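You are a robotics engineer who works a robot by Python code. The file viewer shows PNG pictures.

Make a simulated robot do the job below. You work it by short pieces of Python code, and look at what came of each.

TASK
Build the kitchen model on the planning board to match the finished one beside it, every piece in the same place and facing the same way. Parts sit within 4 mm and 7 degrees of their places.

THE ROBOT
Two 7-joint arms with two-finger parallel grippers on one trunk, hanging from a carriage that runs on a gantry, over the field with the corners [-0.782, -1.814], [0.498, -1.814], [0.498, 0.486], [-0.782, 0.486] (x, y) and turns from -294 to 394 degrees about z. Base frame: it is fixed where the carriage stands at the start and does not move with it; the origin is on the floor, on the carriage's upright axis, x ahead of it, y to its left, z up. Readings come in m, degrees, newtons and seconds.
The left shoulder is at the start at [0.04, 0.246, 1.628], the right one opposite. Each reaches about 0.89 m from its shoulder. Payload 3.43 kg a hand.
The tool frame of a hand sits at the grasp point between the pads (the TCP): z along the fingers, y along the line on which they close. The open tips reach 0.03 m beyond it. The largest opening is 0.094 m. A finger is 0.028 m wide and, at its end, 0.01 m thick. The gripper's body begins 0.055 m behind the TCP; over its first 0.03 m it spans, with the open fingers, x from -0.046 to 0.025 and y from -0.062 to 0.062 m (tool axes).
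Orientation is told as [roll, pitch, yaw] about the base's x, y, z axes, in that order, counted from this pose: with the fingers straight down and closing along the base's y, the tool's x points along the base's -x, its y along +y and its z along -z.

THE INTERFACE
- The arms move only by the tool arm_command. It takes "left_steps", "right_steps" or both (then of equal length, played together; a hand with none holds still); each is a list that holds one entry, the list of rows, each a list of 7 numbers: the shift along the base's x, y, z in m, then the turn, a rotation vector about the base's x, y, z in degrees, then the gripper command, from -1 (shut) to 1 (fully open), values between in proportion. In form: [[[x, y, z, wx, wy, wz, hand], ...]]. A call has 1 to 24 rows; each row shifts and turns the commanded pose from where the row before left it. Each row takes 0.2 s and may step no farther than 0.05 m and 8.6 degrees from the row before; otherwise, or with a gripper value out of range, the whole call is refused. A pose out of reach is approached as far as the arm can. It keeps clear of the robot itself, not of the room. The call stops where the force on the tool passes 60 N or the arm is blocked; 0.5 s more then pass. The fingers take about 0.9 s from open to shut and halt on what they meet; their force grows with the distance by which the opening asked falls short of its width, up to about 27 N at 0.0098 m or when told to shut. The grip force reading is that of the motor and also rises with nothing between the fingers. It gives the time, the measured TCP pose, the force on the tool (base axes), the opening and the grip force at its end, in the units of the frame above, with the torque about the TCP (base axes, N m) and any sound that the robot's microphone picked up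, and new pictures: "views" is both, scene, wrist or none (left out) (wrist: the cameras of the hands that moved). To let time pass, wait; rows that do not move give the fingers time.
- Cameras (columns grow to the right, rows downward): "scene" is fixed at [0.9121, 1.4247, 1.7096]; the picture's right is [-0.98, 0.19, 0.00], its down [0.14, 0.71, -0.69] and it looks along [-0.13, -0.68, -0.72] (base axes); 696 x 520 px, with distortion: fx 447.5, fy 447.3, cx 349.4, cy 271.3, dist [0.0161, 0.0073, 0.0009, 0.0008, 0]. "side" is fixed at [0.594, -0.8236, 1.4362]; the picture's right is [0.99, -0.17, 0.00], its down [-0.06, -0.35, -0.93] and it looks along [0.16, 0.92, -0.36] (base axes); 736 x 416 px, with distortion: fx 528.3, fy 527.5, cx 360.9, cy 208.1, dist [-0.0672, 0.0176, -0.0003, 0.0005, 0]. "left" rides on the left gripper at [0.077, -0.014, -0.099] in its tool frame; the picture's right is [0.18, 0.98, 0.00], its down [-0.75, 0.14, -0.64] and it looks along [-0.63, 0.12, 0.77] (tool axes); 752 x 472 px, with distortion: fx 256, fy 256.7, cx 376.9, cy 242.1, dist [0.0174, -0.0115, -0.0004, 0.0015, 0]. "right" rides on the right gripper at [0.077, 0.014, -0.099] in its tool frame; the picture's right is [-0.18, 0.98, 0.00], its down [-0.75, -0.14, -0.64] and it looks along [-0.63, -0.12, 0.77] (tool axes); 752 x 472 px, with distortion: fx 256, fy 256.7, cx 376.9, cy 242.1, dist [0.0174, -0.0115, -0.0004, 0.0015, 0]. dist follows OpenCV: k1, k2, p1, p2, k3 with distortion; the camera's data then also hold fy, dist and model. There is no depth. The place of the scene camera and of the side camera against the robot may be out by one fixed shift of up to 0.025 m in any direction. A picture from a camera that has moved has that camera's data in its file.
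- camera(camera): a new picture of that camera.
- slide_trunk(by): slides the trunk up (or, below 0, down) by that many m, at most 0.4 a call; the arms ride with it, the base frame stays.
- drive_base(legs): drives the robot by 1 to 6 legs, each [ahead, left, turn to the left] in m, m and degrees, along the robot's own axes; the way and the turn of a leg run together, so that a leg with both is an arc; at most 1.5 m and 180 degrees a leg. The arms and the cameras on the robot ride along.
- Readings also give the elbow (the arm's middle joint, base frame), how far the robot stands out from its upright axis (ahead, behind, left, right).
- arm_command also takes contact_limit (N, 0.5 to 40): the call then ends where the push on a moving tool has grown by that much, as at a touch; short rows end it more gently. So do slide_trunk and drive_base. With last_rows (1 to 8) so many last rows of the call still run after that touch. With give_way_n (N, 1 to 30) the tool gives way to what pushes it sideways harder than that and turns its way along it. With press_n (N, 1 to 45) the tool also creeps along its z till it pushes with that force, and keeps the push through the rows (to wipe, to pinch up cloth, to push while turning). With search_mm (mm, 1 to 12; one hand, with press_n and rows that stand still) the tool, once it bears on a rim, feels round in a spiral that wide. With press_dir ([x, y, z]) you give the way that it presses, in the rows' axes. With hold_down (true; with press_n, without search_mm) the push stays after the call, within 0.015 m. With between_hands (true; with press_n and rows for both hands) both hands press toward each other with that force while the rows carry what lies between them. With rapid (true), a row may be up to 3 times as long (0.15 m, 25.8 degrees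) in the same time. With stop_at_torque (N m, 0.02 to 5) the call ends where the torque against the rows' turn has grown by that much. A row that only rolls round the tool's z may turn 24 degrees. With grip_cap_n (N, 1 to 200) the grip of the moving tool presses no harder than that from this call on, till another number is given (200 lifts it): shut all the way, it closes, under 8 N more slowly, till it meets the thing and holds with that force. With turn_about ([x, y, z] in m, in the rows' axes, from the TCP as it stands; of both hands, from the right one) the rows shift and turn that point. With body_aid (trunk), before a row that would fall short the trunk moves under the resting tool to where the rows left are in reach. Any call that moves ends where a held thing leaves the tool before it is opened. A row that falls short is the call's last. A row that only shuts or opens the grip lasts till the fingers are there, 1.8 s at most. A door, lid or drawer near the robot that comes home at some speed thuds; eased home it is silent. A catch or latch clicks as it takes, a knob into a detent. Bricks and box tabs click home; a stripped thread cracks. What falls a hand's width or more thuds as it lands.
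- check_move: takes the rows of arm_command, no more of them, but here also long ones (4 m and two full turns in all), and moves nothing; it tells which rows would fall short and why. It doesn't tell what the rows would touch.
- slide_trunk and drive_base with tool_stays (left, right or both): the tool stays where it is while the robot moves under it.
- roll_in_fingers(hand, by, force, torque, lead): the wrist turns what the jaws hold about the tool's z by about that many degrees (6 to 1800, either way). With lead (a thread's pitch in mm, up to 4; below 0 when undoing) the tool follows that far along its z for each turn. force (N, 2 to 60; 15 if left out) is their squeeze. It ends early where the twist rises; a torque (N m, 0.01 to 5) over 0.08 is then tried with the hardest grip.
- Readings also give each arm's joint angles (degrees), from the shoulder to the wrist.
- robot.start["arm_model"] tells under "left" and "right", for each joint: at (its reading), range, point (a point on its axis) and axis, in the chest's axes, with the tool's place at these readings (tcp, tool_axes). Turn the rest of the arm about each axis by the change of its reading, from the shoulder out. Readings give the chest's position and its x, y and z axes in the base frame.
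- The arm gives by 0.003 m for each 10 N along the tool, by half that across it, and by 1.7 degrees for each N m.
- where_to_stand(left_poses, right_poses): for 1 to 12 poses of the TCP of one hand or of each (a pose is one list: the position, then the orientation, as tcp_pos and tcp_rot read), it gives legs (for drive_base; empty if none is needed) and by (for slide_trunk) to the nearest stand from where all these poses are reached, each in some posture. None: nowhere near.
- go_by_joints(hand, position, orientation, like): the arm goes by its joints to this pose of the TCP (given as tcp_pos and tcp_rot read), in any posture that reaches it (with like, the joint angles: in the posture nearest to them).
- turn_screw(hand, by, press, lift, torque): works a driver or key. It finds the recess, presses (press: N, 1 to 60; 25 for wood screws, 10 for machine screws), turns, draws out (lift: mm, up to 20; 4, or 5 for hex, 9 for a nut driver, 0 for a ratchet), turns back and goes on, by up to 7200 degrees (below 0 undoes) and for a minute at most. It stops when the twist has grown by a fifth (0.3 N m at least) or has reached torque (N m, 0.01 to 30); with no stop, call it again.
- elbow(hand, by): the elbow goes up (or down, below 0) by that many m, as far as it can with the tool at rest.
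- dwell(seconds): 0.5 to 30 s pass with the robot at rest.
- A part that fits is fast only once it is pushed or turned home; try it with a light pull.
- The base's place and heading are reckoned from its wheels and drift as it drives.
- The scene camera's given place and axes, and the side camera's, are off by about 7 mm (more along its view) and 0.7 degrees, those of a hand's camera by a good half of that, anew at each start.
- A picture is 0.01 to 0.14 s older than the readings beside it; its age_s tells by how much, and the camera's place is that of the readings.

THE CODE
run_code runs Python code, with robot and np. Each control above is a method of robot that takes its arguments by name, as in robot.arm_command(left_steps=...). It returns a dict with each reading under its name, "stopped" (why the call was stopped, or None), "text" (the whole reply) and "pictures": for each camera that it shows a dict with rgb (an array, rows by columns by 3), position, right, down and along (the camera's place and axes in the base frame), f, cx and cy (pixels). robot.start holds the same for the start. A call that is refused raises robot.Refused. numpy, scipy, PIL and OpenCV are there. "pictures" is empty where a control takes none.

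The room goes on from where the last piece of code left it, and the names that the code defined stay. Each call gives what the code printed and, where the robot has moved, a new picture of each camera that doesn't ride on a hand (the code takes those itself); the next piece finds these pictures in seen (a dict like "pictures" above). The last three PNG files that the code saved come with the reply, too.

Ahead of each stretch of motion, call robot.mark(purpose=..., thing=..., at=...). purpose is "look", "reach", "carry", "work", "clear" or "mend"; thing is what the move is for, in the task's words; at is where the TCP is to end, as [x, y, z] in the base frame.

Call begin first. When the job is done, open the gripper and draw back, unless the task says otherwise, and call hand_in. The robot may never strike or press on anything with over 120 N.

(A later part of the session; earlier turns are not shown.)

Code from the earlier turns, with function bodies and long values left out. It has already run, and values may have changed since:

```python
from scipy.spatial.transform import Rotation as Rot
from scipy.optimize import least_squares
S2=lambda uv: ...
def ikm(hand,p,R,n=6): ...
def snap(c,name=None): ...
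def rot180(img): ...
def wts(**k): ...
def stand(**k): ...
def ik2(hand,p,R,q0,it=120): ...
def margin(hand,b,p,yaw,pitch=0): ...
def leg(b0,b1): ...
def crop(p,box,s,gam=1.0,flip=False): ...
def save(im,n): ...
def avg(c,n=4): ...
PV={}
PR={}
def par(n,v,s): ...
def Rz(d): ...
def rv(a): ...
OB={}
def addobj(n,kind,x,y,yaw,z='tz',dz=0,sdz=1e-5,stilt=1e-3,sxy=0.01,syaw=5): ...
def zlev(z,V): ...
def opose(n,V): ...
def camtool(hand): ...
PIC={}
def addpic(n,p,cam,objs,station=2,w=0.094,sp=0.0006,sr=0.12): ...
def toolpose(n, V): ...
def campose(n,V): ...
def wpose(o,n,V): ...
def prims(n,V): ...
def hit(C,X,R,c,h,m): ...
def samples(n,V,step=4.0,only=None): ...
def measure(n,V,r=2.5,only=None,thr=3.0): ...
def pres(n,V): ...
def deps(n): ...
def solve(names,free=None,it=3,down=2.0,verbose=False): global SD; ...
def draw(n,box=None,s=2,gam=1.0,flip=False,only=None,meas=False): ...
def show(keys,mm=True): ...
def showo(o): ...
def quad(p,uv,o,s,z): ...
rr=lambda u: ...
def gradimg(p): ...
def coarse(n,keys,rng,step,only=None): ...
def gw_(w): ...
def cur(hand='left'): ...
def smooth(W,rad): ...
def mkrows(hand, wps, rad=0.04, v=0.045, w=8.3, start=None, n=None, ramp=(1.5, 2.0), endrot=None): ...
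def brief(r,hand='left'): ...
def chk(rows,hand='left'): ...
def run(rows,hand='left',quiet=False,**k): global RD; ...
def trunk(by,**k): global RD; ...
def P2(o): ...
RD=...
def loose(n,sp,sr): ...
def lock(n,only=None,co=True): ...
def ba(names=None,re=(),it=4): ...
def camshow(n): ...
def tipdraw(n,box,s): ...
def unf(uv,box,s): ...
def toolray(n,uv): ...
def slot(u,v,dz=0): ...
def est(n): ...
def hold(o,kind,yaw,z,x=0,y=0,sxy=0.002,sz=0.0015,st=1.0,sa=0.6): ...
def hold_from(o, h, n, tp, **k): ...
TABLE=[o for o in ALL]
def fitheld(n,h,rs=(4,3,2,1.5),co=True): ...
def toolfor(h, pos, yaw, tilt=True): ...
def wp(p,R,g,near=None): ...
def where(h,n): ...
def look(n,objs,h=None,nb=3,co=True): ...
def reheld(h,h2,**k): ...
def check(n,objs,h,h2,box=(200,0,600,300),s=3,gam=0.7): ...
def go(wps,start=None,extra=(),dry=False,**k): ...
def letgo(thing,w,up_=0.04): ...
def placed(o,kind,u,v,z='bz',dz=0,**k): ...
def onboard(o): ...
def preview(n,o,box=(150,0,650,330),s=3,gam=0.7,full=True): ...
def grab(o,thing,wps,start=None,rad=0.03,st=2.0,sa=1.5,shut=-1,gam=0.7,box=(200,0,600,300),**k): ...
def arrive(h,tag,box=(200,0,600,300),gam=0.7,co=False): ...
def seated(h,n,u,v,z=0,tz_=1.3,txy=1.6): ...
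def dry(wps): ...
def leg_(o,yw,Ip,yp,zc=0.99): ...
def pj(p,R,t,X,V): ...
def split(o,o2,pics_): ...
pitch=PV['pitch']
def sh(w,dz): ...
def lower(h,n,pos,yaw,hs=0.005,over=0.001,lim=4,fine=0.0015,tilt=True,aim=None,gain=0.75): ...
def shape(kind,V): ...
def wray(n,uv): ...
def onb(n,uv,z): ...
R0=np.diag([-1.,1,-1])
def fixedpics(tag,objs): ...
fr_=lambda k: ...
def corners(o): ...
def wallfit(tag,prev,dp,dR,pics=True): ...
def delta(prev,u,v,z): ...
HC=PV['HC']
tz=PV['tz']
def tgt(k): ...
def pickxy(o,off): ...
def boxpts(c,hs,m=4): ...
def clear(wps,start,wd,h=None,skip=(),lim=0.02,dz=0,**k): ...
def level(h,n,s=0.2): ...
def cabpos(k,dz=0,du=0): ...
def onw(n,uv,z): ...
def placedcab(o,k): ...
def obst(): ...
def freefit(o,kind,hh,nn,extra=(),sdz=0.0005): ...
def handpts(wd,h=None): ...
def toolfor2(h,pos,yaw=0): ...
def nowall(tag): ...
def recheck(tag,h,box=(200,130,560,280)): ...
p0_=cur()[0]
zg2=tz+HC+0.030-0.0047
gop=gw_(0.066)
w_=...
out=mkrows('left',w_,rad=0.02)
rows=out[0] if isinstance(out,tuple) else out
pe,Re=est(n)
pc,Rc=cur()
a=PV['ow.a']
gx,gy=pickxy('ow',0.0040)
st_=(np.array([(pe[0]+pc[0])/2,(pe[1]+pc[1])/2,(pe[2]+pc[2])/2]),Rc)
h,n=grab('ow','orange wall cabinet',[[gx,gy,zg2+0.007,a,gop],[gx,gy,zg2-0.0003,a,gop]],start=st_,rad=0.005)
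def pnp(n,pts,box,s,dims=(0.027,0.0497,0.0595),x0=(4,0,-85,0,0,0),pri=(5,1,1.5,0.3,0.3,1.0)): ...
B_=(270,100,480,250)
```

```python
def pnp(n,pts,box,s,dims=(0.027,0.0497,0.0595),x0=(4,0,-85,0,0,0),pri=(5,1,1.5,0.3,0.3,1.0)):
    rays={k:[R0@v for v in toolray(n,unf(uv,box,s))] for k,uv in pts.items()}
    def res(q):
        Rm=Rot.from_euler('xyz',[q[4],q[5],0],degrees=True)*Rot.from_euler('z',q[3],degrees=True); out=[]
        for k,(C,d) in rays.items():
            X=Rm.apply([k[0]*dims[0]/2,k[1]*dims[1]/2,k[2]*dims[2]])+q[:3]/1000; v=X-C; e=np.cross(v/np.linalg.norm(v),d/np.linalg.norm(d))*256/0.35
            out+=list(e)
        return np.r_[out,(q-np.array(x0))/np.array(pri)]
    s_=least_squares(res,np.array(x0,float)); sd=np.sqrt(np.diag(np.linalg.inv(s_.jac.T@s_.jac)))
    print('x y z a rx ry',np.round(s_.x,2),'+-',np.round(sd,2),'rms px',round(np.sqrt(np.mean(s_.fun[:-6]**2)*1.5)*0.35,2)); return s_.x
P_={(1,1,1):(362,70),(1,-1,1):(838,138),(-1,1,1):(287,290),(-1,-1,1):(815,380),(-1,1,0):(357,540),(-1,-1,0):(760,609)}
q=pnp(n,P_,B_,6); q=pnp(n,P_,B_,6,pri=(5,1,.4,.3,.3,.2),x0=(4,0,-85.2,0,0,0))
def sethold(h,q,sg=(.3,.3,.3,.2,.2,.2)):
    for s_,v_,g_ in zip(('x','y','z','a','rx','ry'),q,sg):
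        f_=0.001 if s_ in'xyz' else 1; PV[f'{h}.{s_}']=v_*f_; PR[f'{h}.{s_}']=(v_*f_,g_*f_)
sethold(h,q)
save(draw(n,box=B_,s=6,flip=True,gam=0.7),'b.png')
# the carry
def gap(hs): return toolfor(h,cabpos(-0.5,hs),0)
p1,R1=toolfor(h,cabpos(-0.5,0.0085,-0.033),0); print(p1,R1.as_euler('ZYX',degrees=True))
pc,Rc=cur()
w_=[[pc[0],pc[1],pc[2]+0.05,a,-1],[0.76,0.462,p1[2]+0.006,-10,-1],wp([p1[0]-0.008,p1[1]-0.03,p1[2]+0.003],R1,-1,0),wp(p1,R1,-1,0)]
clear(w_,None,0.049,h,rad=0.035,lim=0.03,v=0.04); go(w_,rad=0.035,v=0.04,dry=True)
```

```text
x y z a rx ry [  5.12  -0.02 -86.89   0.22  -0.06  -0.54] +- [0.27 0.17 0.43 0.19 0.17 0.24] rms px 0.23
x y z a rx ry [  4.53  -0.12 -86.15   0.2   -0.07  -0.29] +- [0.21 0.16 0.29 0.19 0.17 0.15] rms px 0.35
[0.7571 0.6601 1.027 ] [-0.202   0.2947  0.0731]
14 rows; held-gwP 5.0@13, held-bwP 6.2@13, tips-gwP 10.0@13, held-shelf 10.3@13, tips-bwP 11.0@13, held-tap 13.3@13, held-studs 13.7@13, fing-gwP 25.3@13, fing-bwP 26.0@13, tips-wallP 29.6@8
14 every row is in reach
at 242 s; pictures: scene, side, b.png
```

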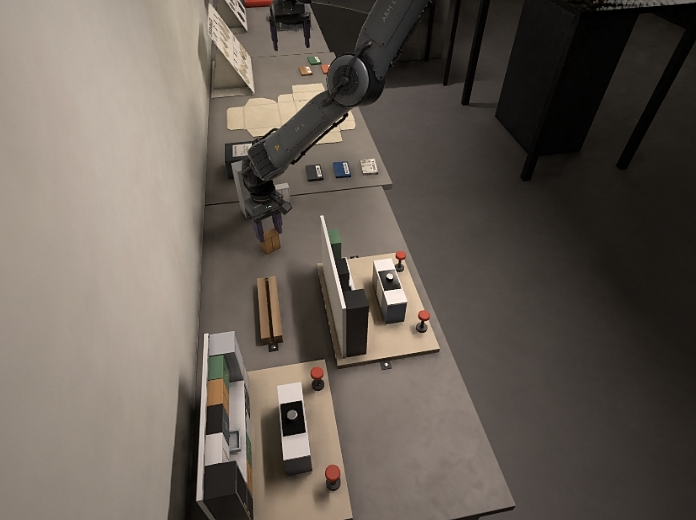

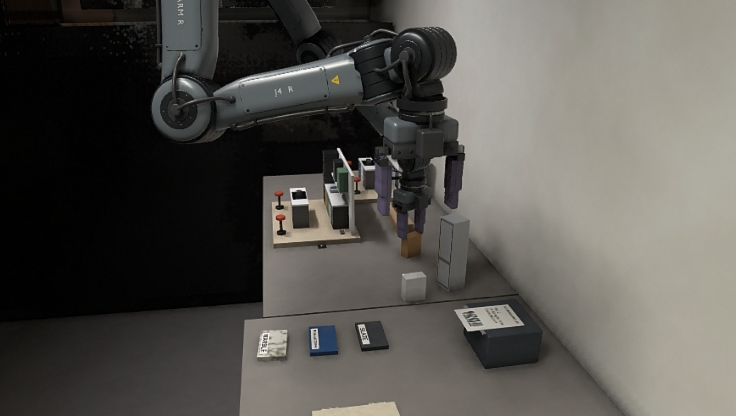

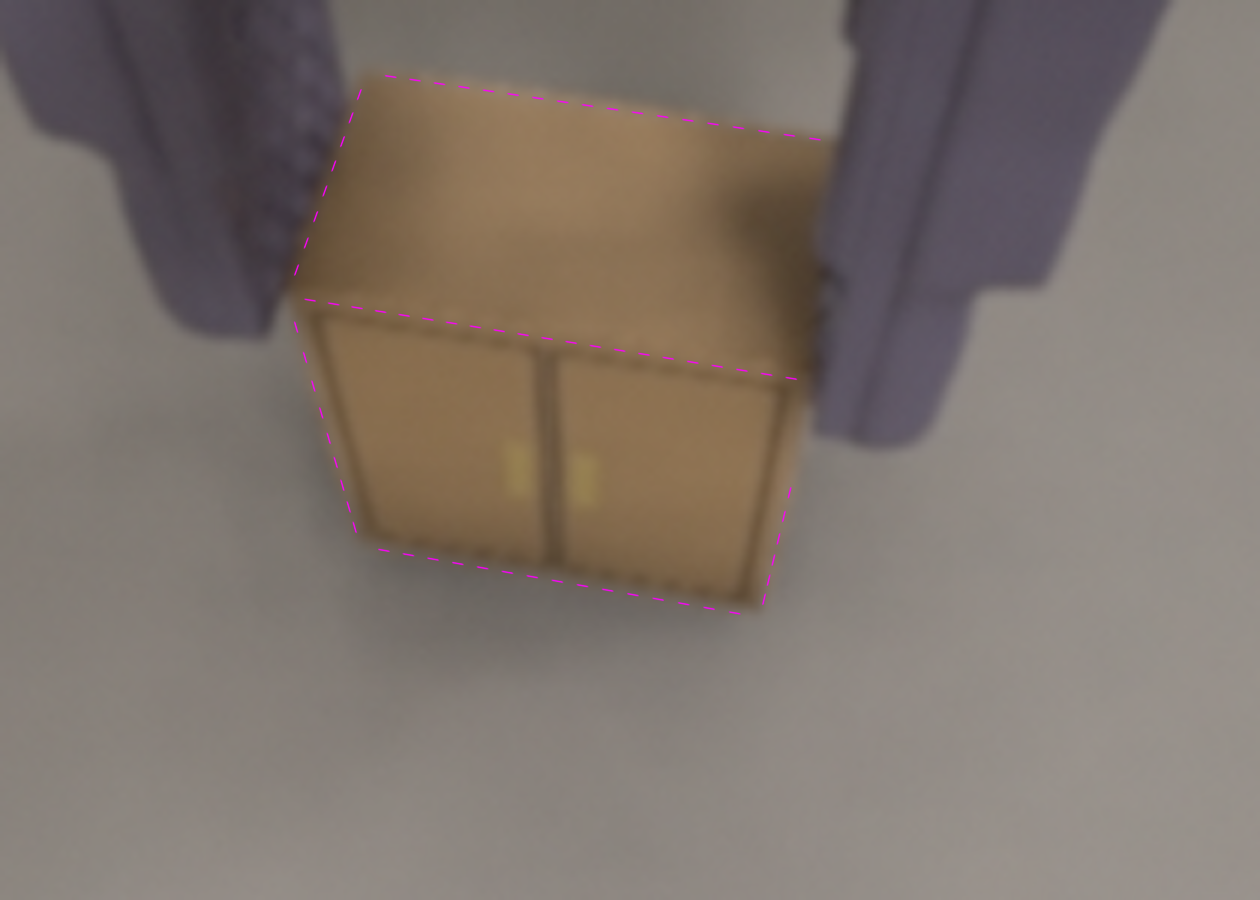

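```python
robot.mark(purpose='carry',thing='orange wall cabinet',at=[float(x) for x in toolfor(h,cabpos(-0.5,0.004),0)[0]])
r=run([[0,0,0.002,0,0,0,-1],[0,0,0.005,0,0,0,-1]])
import cv2
def shiftof(A,B,box):
    """picture shift of a patch, in px of the raw picture"""
    x0,y0,x1,y1=box; a_=cv2.cvtColor(A.astype(np.float32),cv2.COLOR_RGB2GRAY); b_=cv2.cvtColor(B.astype(np.float32),cv2.COLOR_RGB2GRAY)
    M=np.array([[1,0,x0],[0,1,y0]],np.float32)
    cc,M=cv2.findTransformECC(a_[y0:y1,x0:x1].copy(),b_,M,cv2.MOTION_TRANSLATION,(3,100,1e-5),None,1)
    return round(float(M[0,2]-x0),2),round(float(M[1,2]-y0),2),round(cc,3)
pa_=avg('left',4)
c1=unf((380,380),B_,6); c2=unf((740,570),B_,6); print(c1,c2)
bx_=(int(min(c1[0],c2[0])),int(min(c1[1],c2[1])),int(max(c1[0],c2[0])),int(max(c1[1],c2[1])))
print(shiftof(PIC[n]['rgb'],pa_['rgb'],bx_))
nl='l_ow'; addpic(nl,pa_,'left',[h],w=0.049); save(draw(nl,box=B_,s=6,flip=True,gam=0.7),'b.png')
```

```text
t 242.6 pos [0.9511, 0.4203, 0.8932] rot [0.0, 0.1, -62.5] F [0.0, 0.1, -0.8] T [-0.01, -0.02, -0.01] w 0.0486 26.4 q [24.0, 8.6, -37.1, 36.0, -30.9, -46.7, -0.6] trunk 0.003 stop None
  > left joints allow a turn about the tool's z of: [260.0, -150.0]
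[416.0833 186.0833] [356.0833 154.4167]
(-0.03, -0.89, 0.976)
at 243 s; pictures: scene, side, b.png
```

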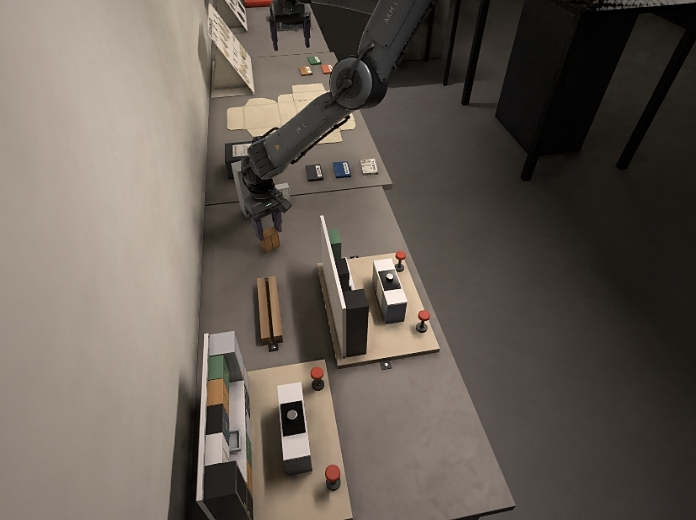

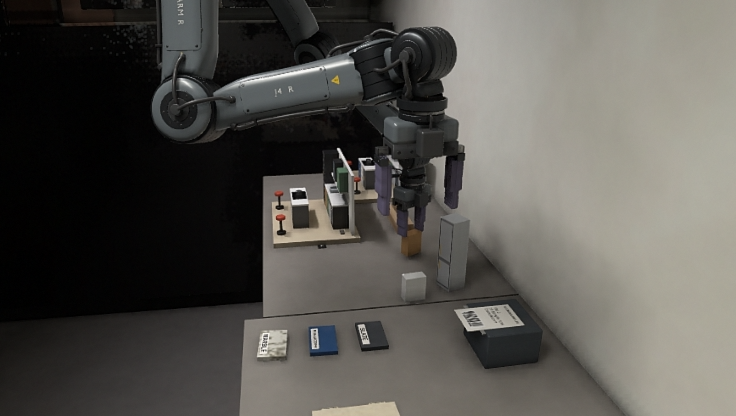

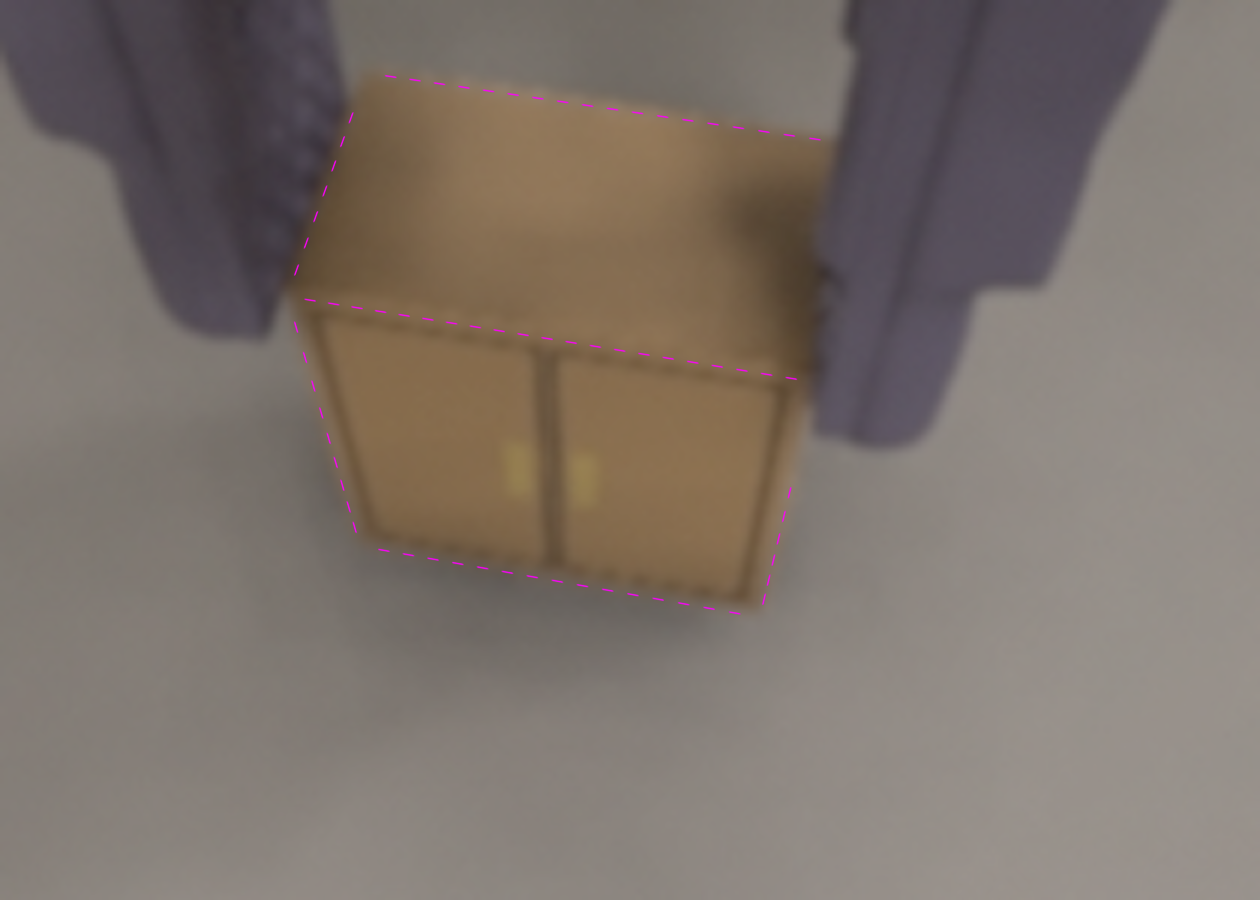

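```python
def hp(A):
    g_=cv2.cvtColor(A.astype(np.float32),cv2.COLOR_RGB2GRAY); g_=g_-cv2.GaussianBlur(g_,(0,0),2.0); return np.dstack([g_]*3)
for b_ in[((400,300),(740,420)),((420,50),(780,160)),((400,500),(720,630))]:
    c1=unf(b_[0],B_,6); c2=unf(b_[1],B_,6); bx_=(int(min(c1[0],c2[0])),int(min(c1[1],c2[1])),int(max(c1[0],c2[0])),int(max(c1[1],c2[1])))
    s_=shiftof(hp(PIC[n]['rgb']),hp(pa_['rgb']),bx_); print(s_); assert abs(s_[1])<0.5
pc,Rc=cur()
w_=[[pc[0],pc[1],pc[2]+0.04,a,-1],[0.757,0.462,p1[2]+0.006,-10,-1],wp([p1[0]-0.010,p1[1]-0.03,p1[2]+0.003],R1,-1,0),wp(p1,R1,-1,0)]
r=go(w_,rad=0.035,v=0.036)
n='p_ow'; o=nowall(n); look(n,[o if x=='wallP' else x for x in TABLE],h)
save(draw(n,box=(130,60,620,330),s=3,flip=True,gam=0.8),'a.png')
save(draw(n,box=B_,s=6,flip=True,gam=0.7),'b.png')
```

```text
(-0.0, -0.06, 0.974)
(-0.19, 0.01, 0.932)
(0.02, -0.1, 0.883)
t 246.0 pos [0.7573, 0.6594, 1.0279] rot [0.3, 0.2, -0.2] F [0.7, -0.2, -0.6] T [-0.01, 0.01, 0.0] w 0.0486 26.7 q [-22.5, 2.3, 35.2, 100.4, -64.5, -74.3, 36.8] trunk 0.003 stop None
  > left joints allow a turn about the tool's z of: [270.0, -90.0]
at 246 s; pictures: scene, side, a.png, b.png
```

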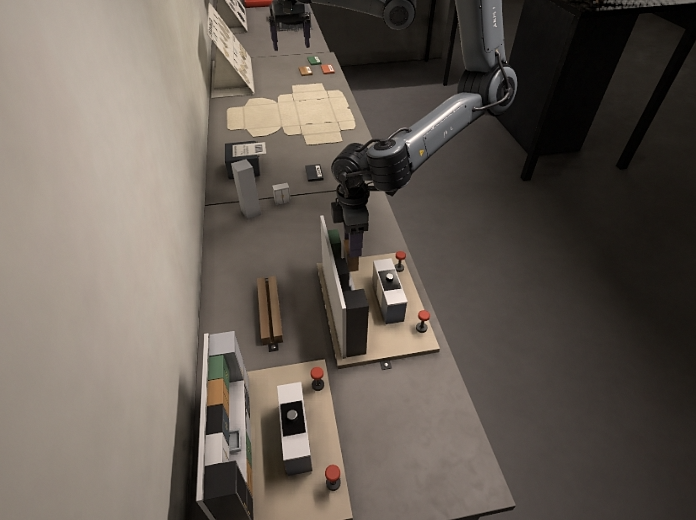

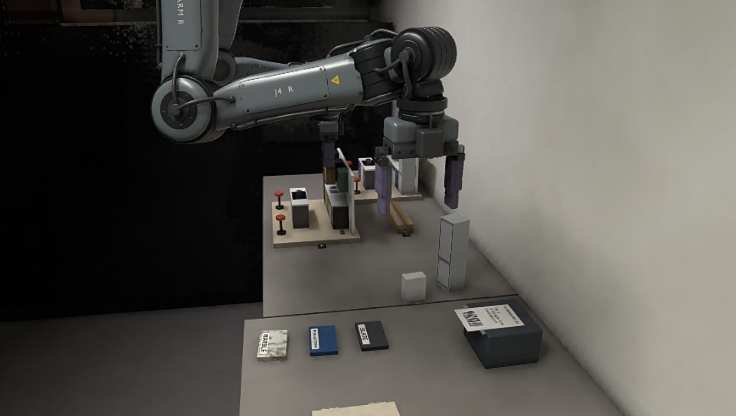

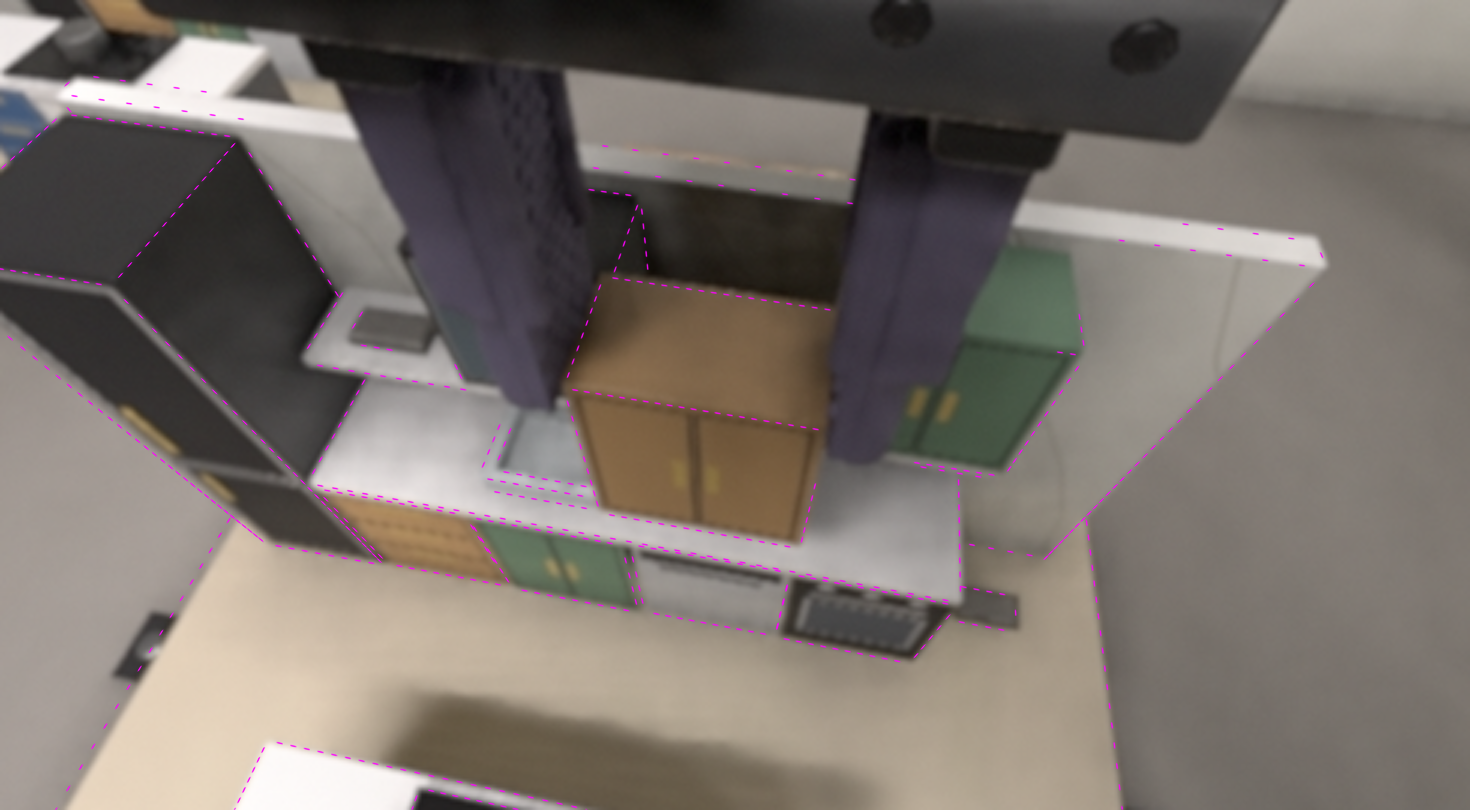

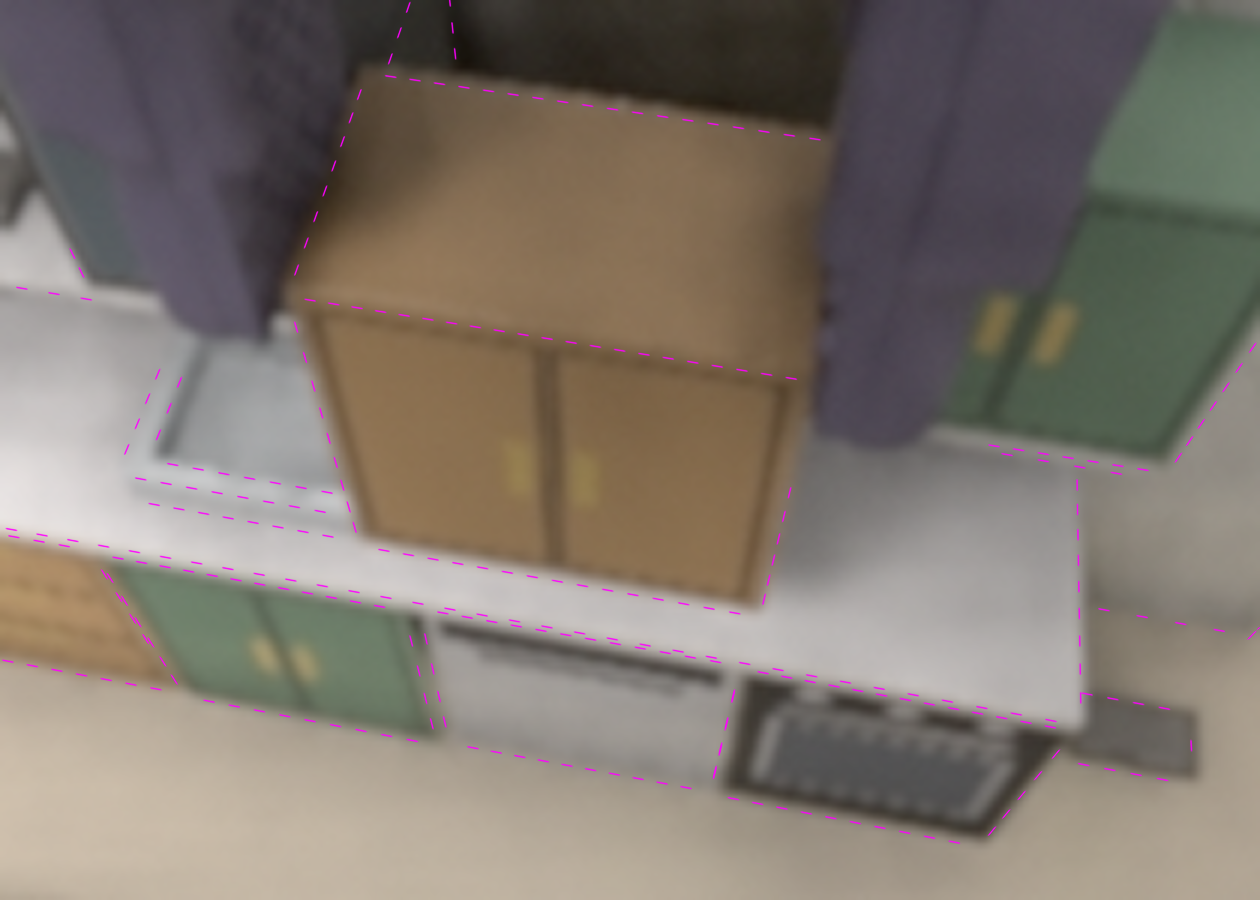

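```python
sethold(h,[4.9,-0.05,-86.7,0.1,-0.05,-0.25],sg=(.15,.1,.2,.1,.1,.1))
def relfit(nn,o,h,free=()):
    for r_ in(2,1.5,1.2):
        measure(nn,PV,r_,thr=2.0); PIC[nn]['obs']=[g_ for g_ in PIC[nn]['obs'] if g_['o']!=h]
        solve([nn],free=lambda k:k.split('.')[0] in[nn,o,*free],down=1.5)
    Rw_,tw_=opose(o,PV); onboard(o)
    def rel(t_,name,Rm):
        r_=(Rw_.T@(t_-tw_)-[PV['fsx'],0,PV['fz']])*1000
        print('%s: du %.2f dv %.2f dz %.2f'%(name,r_[0],r_[1]-(np.floor(r_[1]/pitch/1000)+.5)*pitch*1000,r_[2]),np.round(Rot.from_matrix(Rw_.T@Rm).as_euler('ZYX',degrees=True),2)); return r_
    for f_ in free:
        if OB[f_]['kind']=='cab': Rm,t_=opose(f_,PV); rel(t_,f_,Rm)
        else: onboard(f_)
    if h: Rm,t_=wpose(h,nn,PV); rel(t_,h,Rm); print('held on board',where(h,nn))
    print('tool',est(nn)[0],est(nn)[1].as_euler('ZYX',degrees=True))
relfit(n,o,h,free=('gwP','bwP','paP'))
save(draw(n,box=(200,100,560,300),s=4,flip=True,gam=0.6),'a.png')
```

```text
wall_p_ow [ 28.23  -1.06 -16.83] [ 0.08  0.09 -0.05]
gwP: du 1.32 dv -0.36 dz 0.19 [-0.25 -0.1   0.07]
bwP: du 1.02 dv -0.02 dz -0.02 [ 0.04 -0.11  0.02]
paP [  0.37 127.69   0.  ] [-0.18  0.    0.  ]
owH16: du -31.77 dv 0.26 dz 8.77 [-0.14  0.23  0.01]
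held on board (array([-21.0464, -26.3038, 124.5973]), array([-0.0635,  0.3255, -0.0359]))
tool [0.7581 0.6604 1.0279] [-0.1418  0.5754  0.0136]
at 246 s; pictures: a.png
```

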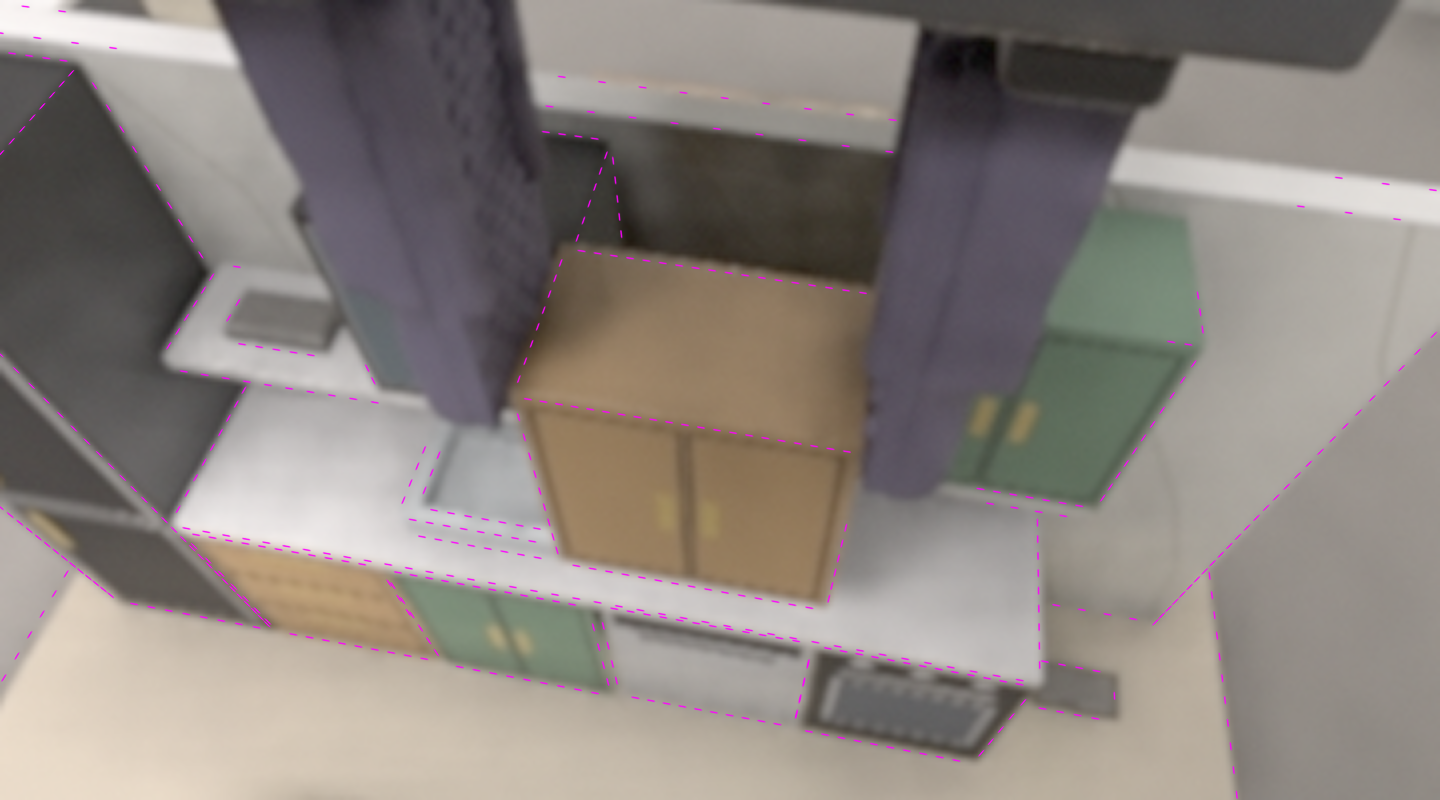

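```python
d=np.array([0.0312,-0.0003,-0.0024]); wv=np.array([0,-0.25,0.1])
f_=np.array([.16,.16,.16,.16,.16,.12,.08]); fz_=np.array([.3,.3,.2,.2,0,0,0])
rows=[[float(x) for x in[d[0]*f_[i],d[1]*fz_[i],d[2]*fz_[i],*(wv*fz_[i]),-1]] for i in range(7)]
r=run(rows,contact_limit=2.5)
n2='q_ow'; o=nowall(n2); look(n2,[o if x=='wallP' else x for x in TABLE],h)
relfit(n2,o,h,free=())
save(draw(n2,box=(200,80,560,280),s=4,flip=True,gam=0.6),'a.png')
save(draw(n2,box=B_,s=6,flip=True,gam=0.6),'b.png')
```

```text
t 247.7 pos [0.7887, 0.6592, 1.0253] rot [0.3, 0.2, -0.2] F [-0.9, 0.1, -0.8] T [-0.03, 0.02, 0.02] w 0.0486 27.1 q [-17.9, 3.7, 33.8, 96.7, -63.4, -76.1, 36.7] trunk 0.003 stop None
  > left joints allow a turn about the tool's z of: [270.0, -160.0]
wall_q_ow [ 28.68  -0.85 -17.1 ] [-0.01  0.01 -0.02]
owH16: du -0.47 dv -1.22 dz 6.20 [-0.03  0.26  0.27]
held on board (array([ 10.4626, -27.5712, 121.6687]), array([-0.0407,  0.2653,  0.2458]))
tool [0.7895 0.6587 1.025 ] [-0.1177  0.5157  0.2954]
at 248 s; pictures: scene, side, a.png, b.png
```

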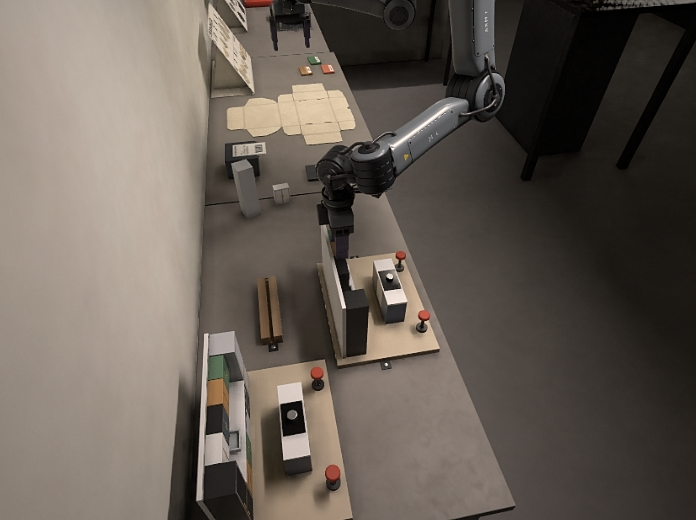

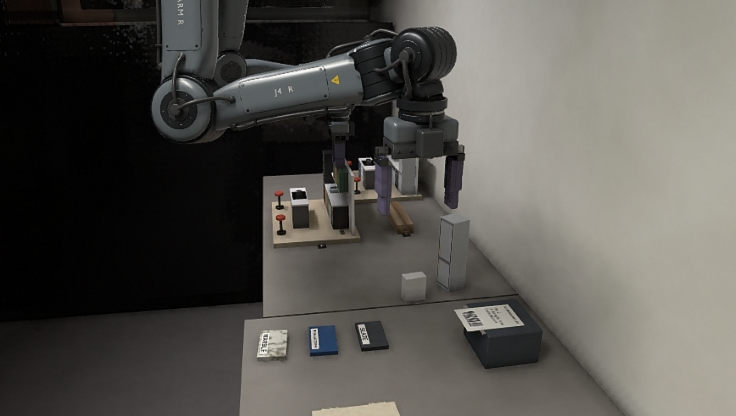

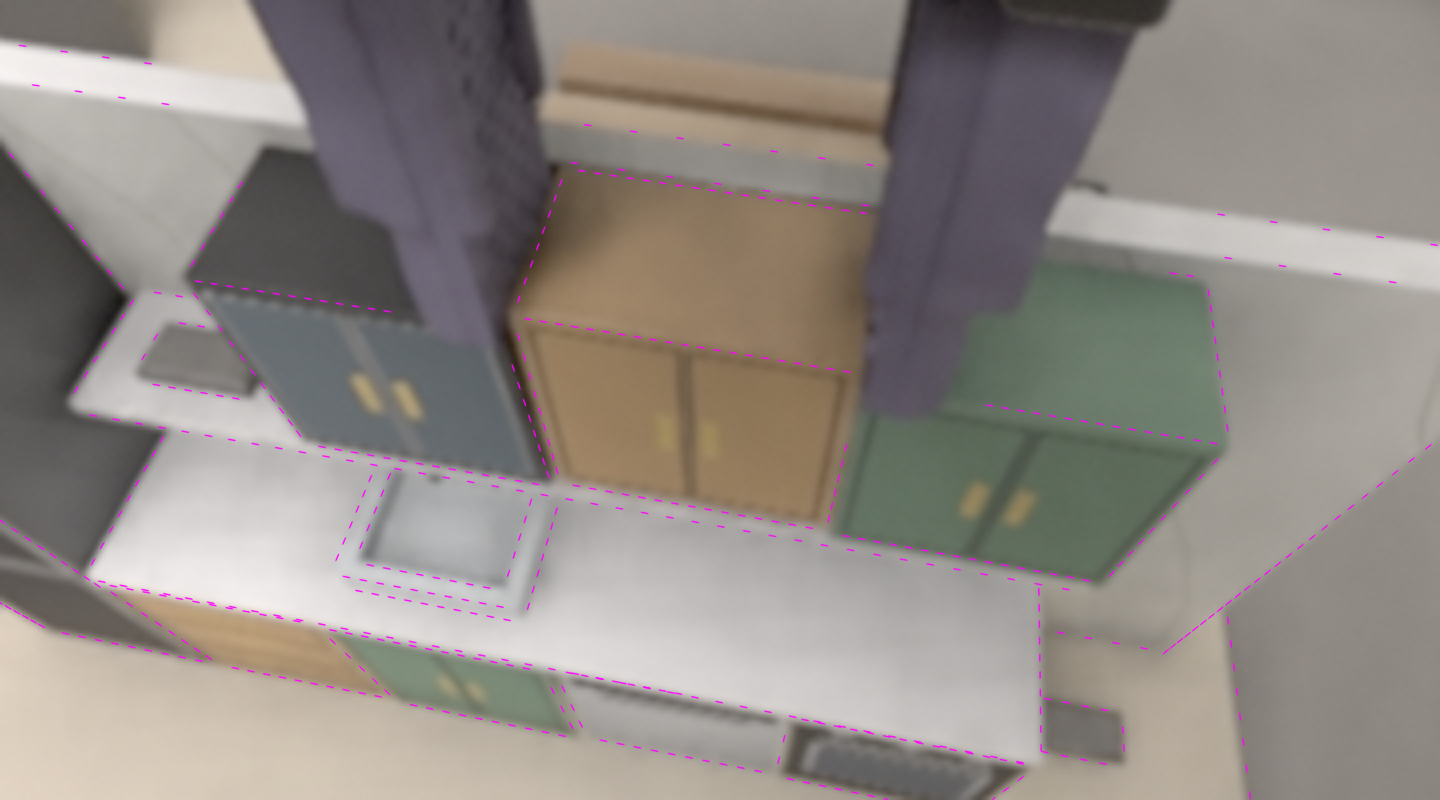

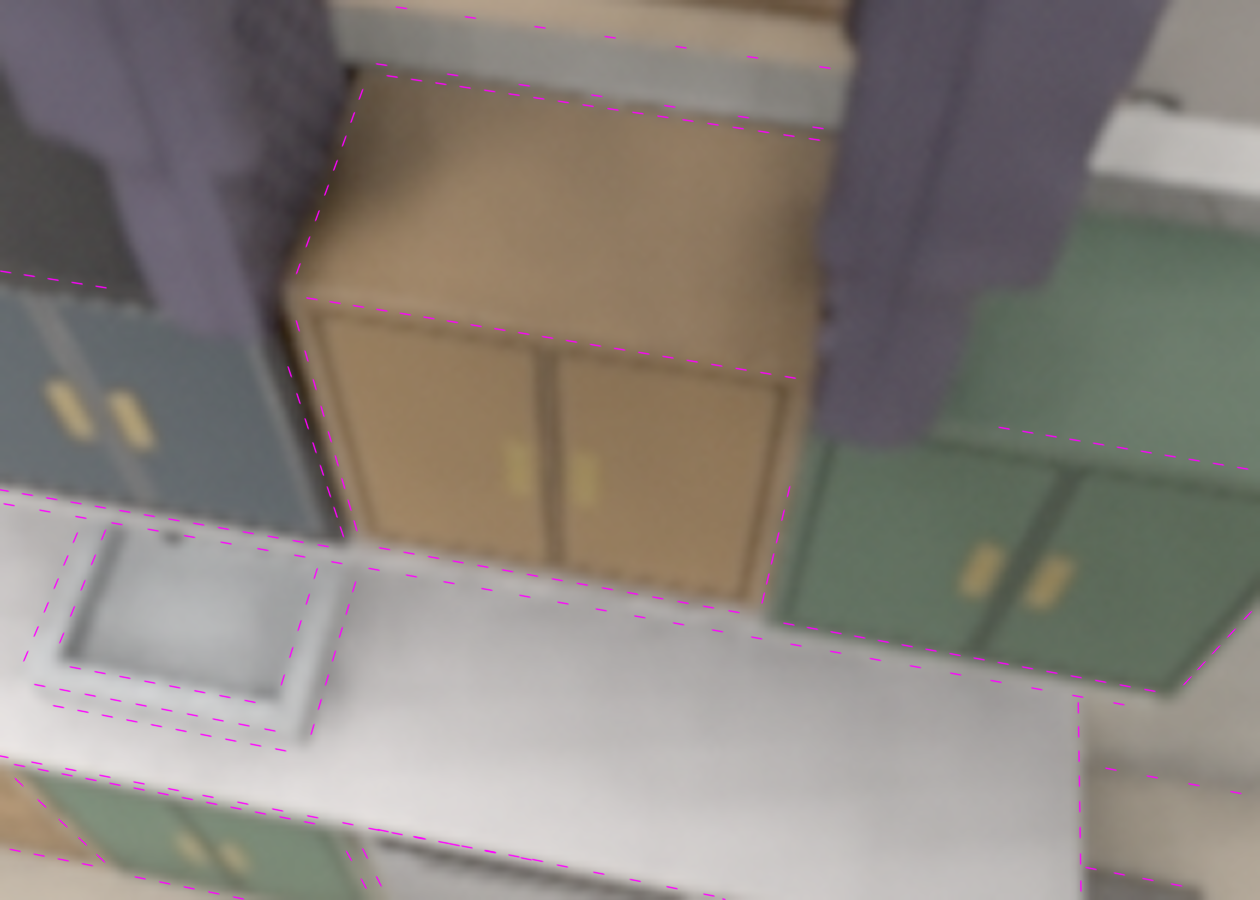

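```python
rows=[[0.0002,0.0011,-0.0008,-0.15,-0.15,0,-1],[0,0,-0.0008,0,0,0,-1],[0,0,-0.0007,0,0,0,-1]]
r=run(rows,contact_limit=2.5)
n3='r_ow'; o=nowall(n3); look(n3,[o if x=='wallP' else x for x in TABLE],h)
relfit(n3,o,h,free=('gwP','bwP'))
save(draw(n3,box=B_,s=6,flip=True,gam=0.6),'b.png')
```

```text
t 248.5 pos [0.7891, 0.6594, 1.0227] rot [0.2, -0.1, -0.1] F [0.1, 0.7, -0.2] T [0.02, -0.04, 0.01] w 0.0486 27.5 q [-18.5, 4.4, 32.9, 96.4, -62.0, -74.7, 36.4] trunk 0.003 stop None
  > left joints allow a turn about the tool's z of: [270.0, -150.0]
wall_r_ow [ 28.8   -0.74 -17.18] [-0.07 -0.05 -0.03]
gwP: du 0.72 dv -0.17 dz 0.37 [ 0.15 -0.07  0.33]
bwP: du 1.16 dv -0.04 dz 0.26 [-0.24 -1.47 -0.12]
owH16: du 0.66 dv -0.62 dz 4.05 [ 0.01 -0.21  0.19]
held on board (array([ 11.5478, -26.8368, 119.428 ]), array([-0.0605, -0.2614,  0.1618]))
tool [0.7898 0.6596 1.0227] [-0.1378 -0.0111  0.2122]
at 249 s; pictures: scene, side, b.png
```

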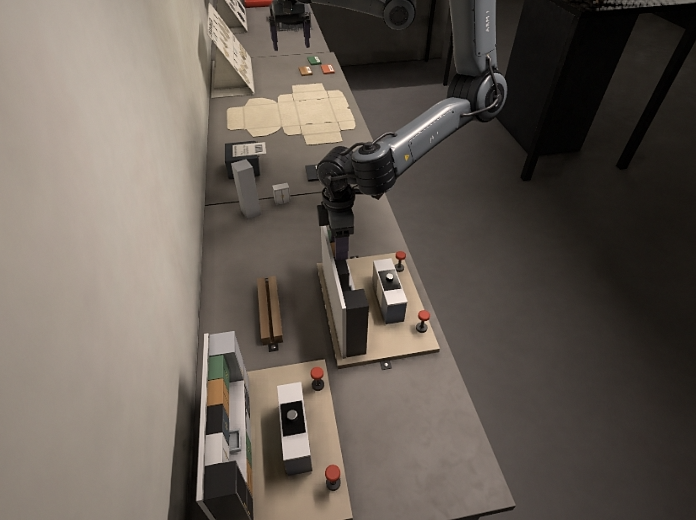

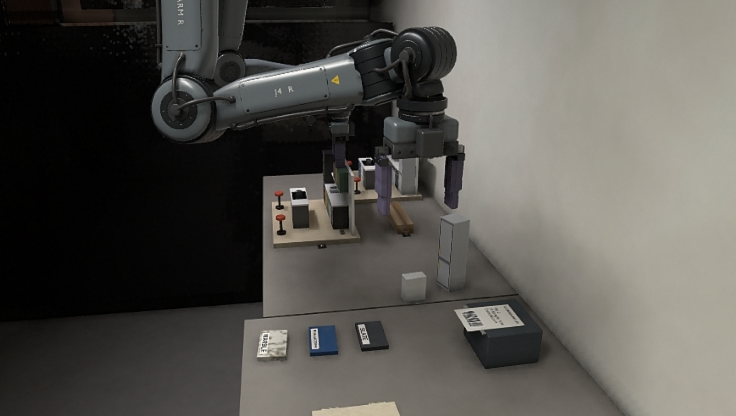

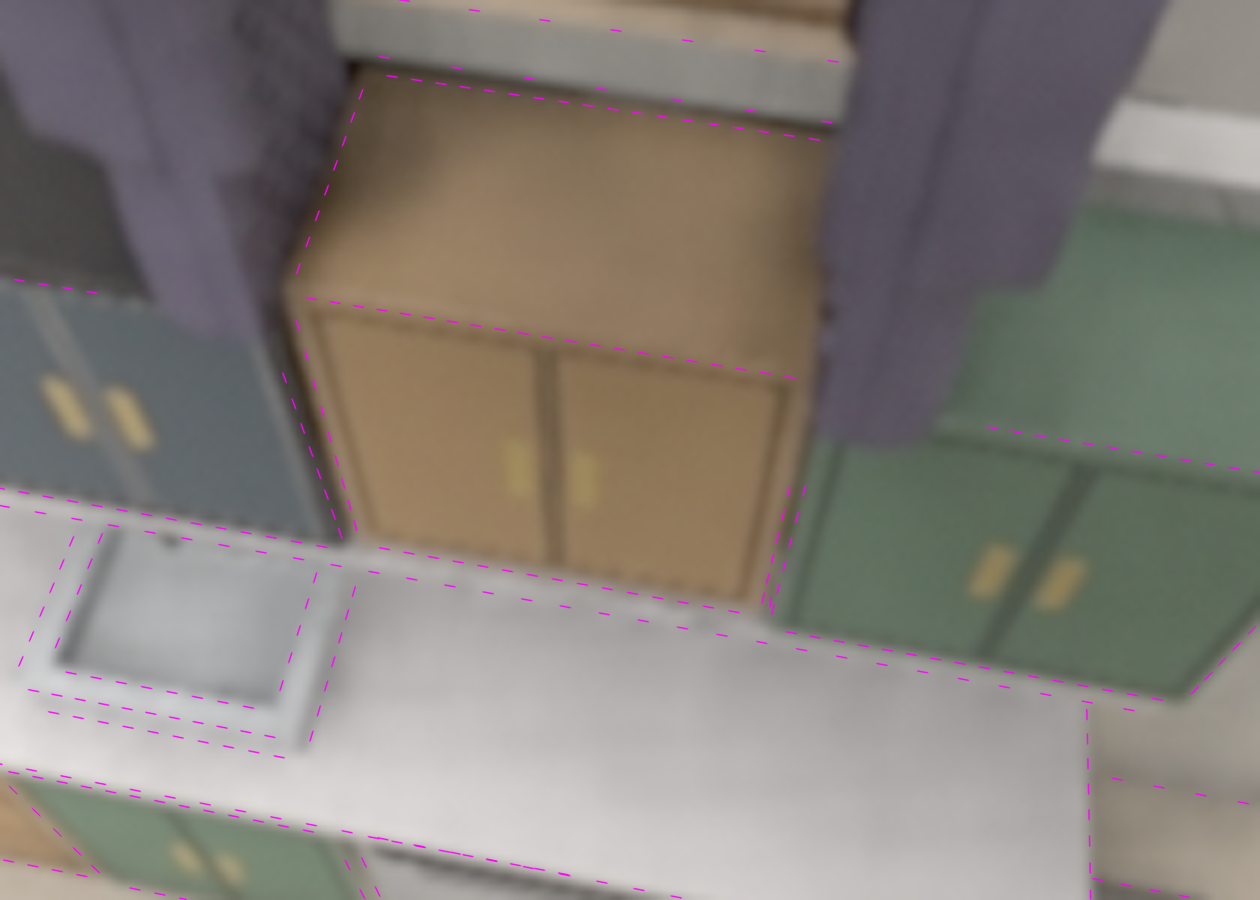

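```python
def onu(nn,uv,u):
    Rb,tb=opose('board',PV); C,d=wray(nn,uv); C=Rb.T@(C-tb); d=Rb.T@d; return np.round((C+d*(u-C[0])/d[0])*1000,2)
def handle(nn,uv,rad=5):
    """centre of a brass handle near uv (raw px)"""
    A=PIC[nn]['rgb'].astype(float); x0,y0=int(round(uv[0])),int(round(uv[1]))
    P=A[y0-rad-3:y0+rad+4,x0-rad:x0+rad+1]; bg=np.median(np.vstack([P[0],P[-1],P[:,0],P[:,-1]]),0)
    pk=P[rad+2:rad+5,rad-1:rad+2].mean((0,1))-bg; W_=((P-bg)@pk)/(pk@pk); W_=np.clip(W_-0.35,0,None)
    yy,xx=np.mgrid[y0-rad-3:y0+rad+4,x0-rad:x0+rad+1]; return np.array([(W_*xx).sum(),(W_*yy).sum()])/W_.sum()
for name,pts in(('bw',[(68,408),(130,418)]),('ow',[(518,468),(584,480)]),('gw',[(992,572),(1060,585)])):
    X=[onu(n3,handle(n3,unf(p_,B_,6),4),-0.0022) for p_ in pts]; X2=[onu(n3,unf(p_,B_,6),-0.0022) for p_ in pts]
    print(name,np.mean(X,0),np.mean(X2,0))
```

```text
bw [ -2.2    24.855 145.415] [ -2.2    24.77  145.405]
ow [ -2.2  -26.68 148.6 ] [ -2.2   -26.75  149.485]
gw [ -2.2   -77.865 144.025] [ -2.2   -77.925 143.905]
at 249 s; pictures: none, as the robot has not moved
```

```python
p0_=cur()[0]
robot.mark(purpose='clear',thing='orange wall cabinet',at=[float(p0_[0]),float(p0_[1]),1.05])
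r=run([[0,0,0,0,0,0,gw_(0.060)]])
placedcab('ow',-0.5); PR['owP.z']=(PR['owP.z'][0],0.002)
n4='s_ow'; o=nowall(n4); look(n4,[o if x=='wallP' else x for x in TABLE])
relfit(n4,o,None,free=('gwP','bwP','owP'))
save(draw(n4,box=B_,s=6,flip=True,gam=0.6),'b.png')
```

```text
t 249.3 pos [0.7891, 0.6594, 1.0227] rot [0.2, -0.1, -0.1] F [-0.4, -0.9, 0.6] T [-0.07, -0.01, -0.01] w 0.0598 0.1 q [-18.6, 4.5, 32.9, 96.5, -62.0, -74.7, 36.4] trunk 0.003 stop None
  > left_mean force: [0.02, 0.12, -0.22]
  > right_mean force: [-0.02, 0.16, -0.19]
  > left joints allow a turn about the tool's z of: [270.0, -150.0]
wall_s_ow [ 28.86  -0.73 -17.2 ] [-0.07 -0.15 -0.02]
gwP: du 0.70 dv -0.03 dz 0.65 [ 0.26 -0.59  0.3 ]
bwP: du 1.55 dv 0.67 dz -0.80 [-0.67 -1.33 -0.4 ]
owP: du 0.32 dv -0.49 dz 2.26 [-0.13 -1.08  0.14]
tool [0.7898 0.6598 1.0223] [-0.1298  0.006   0.2396]
at 249 s; pictures: scene, side, b.png
```

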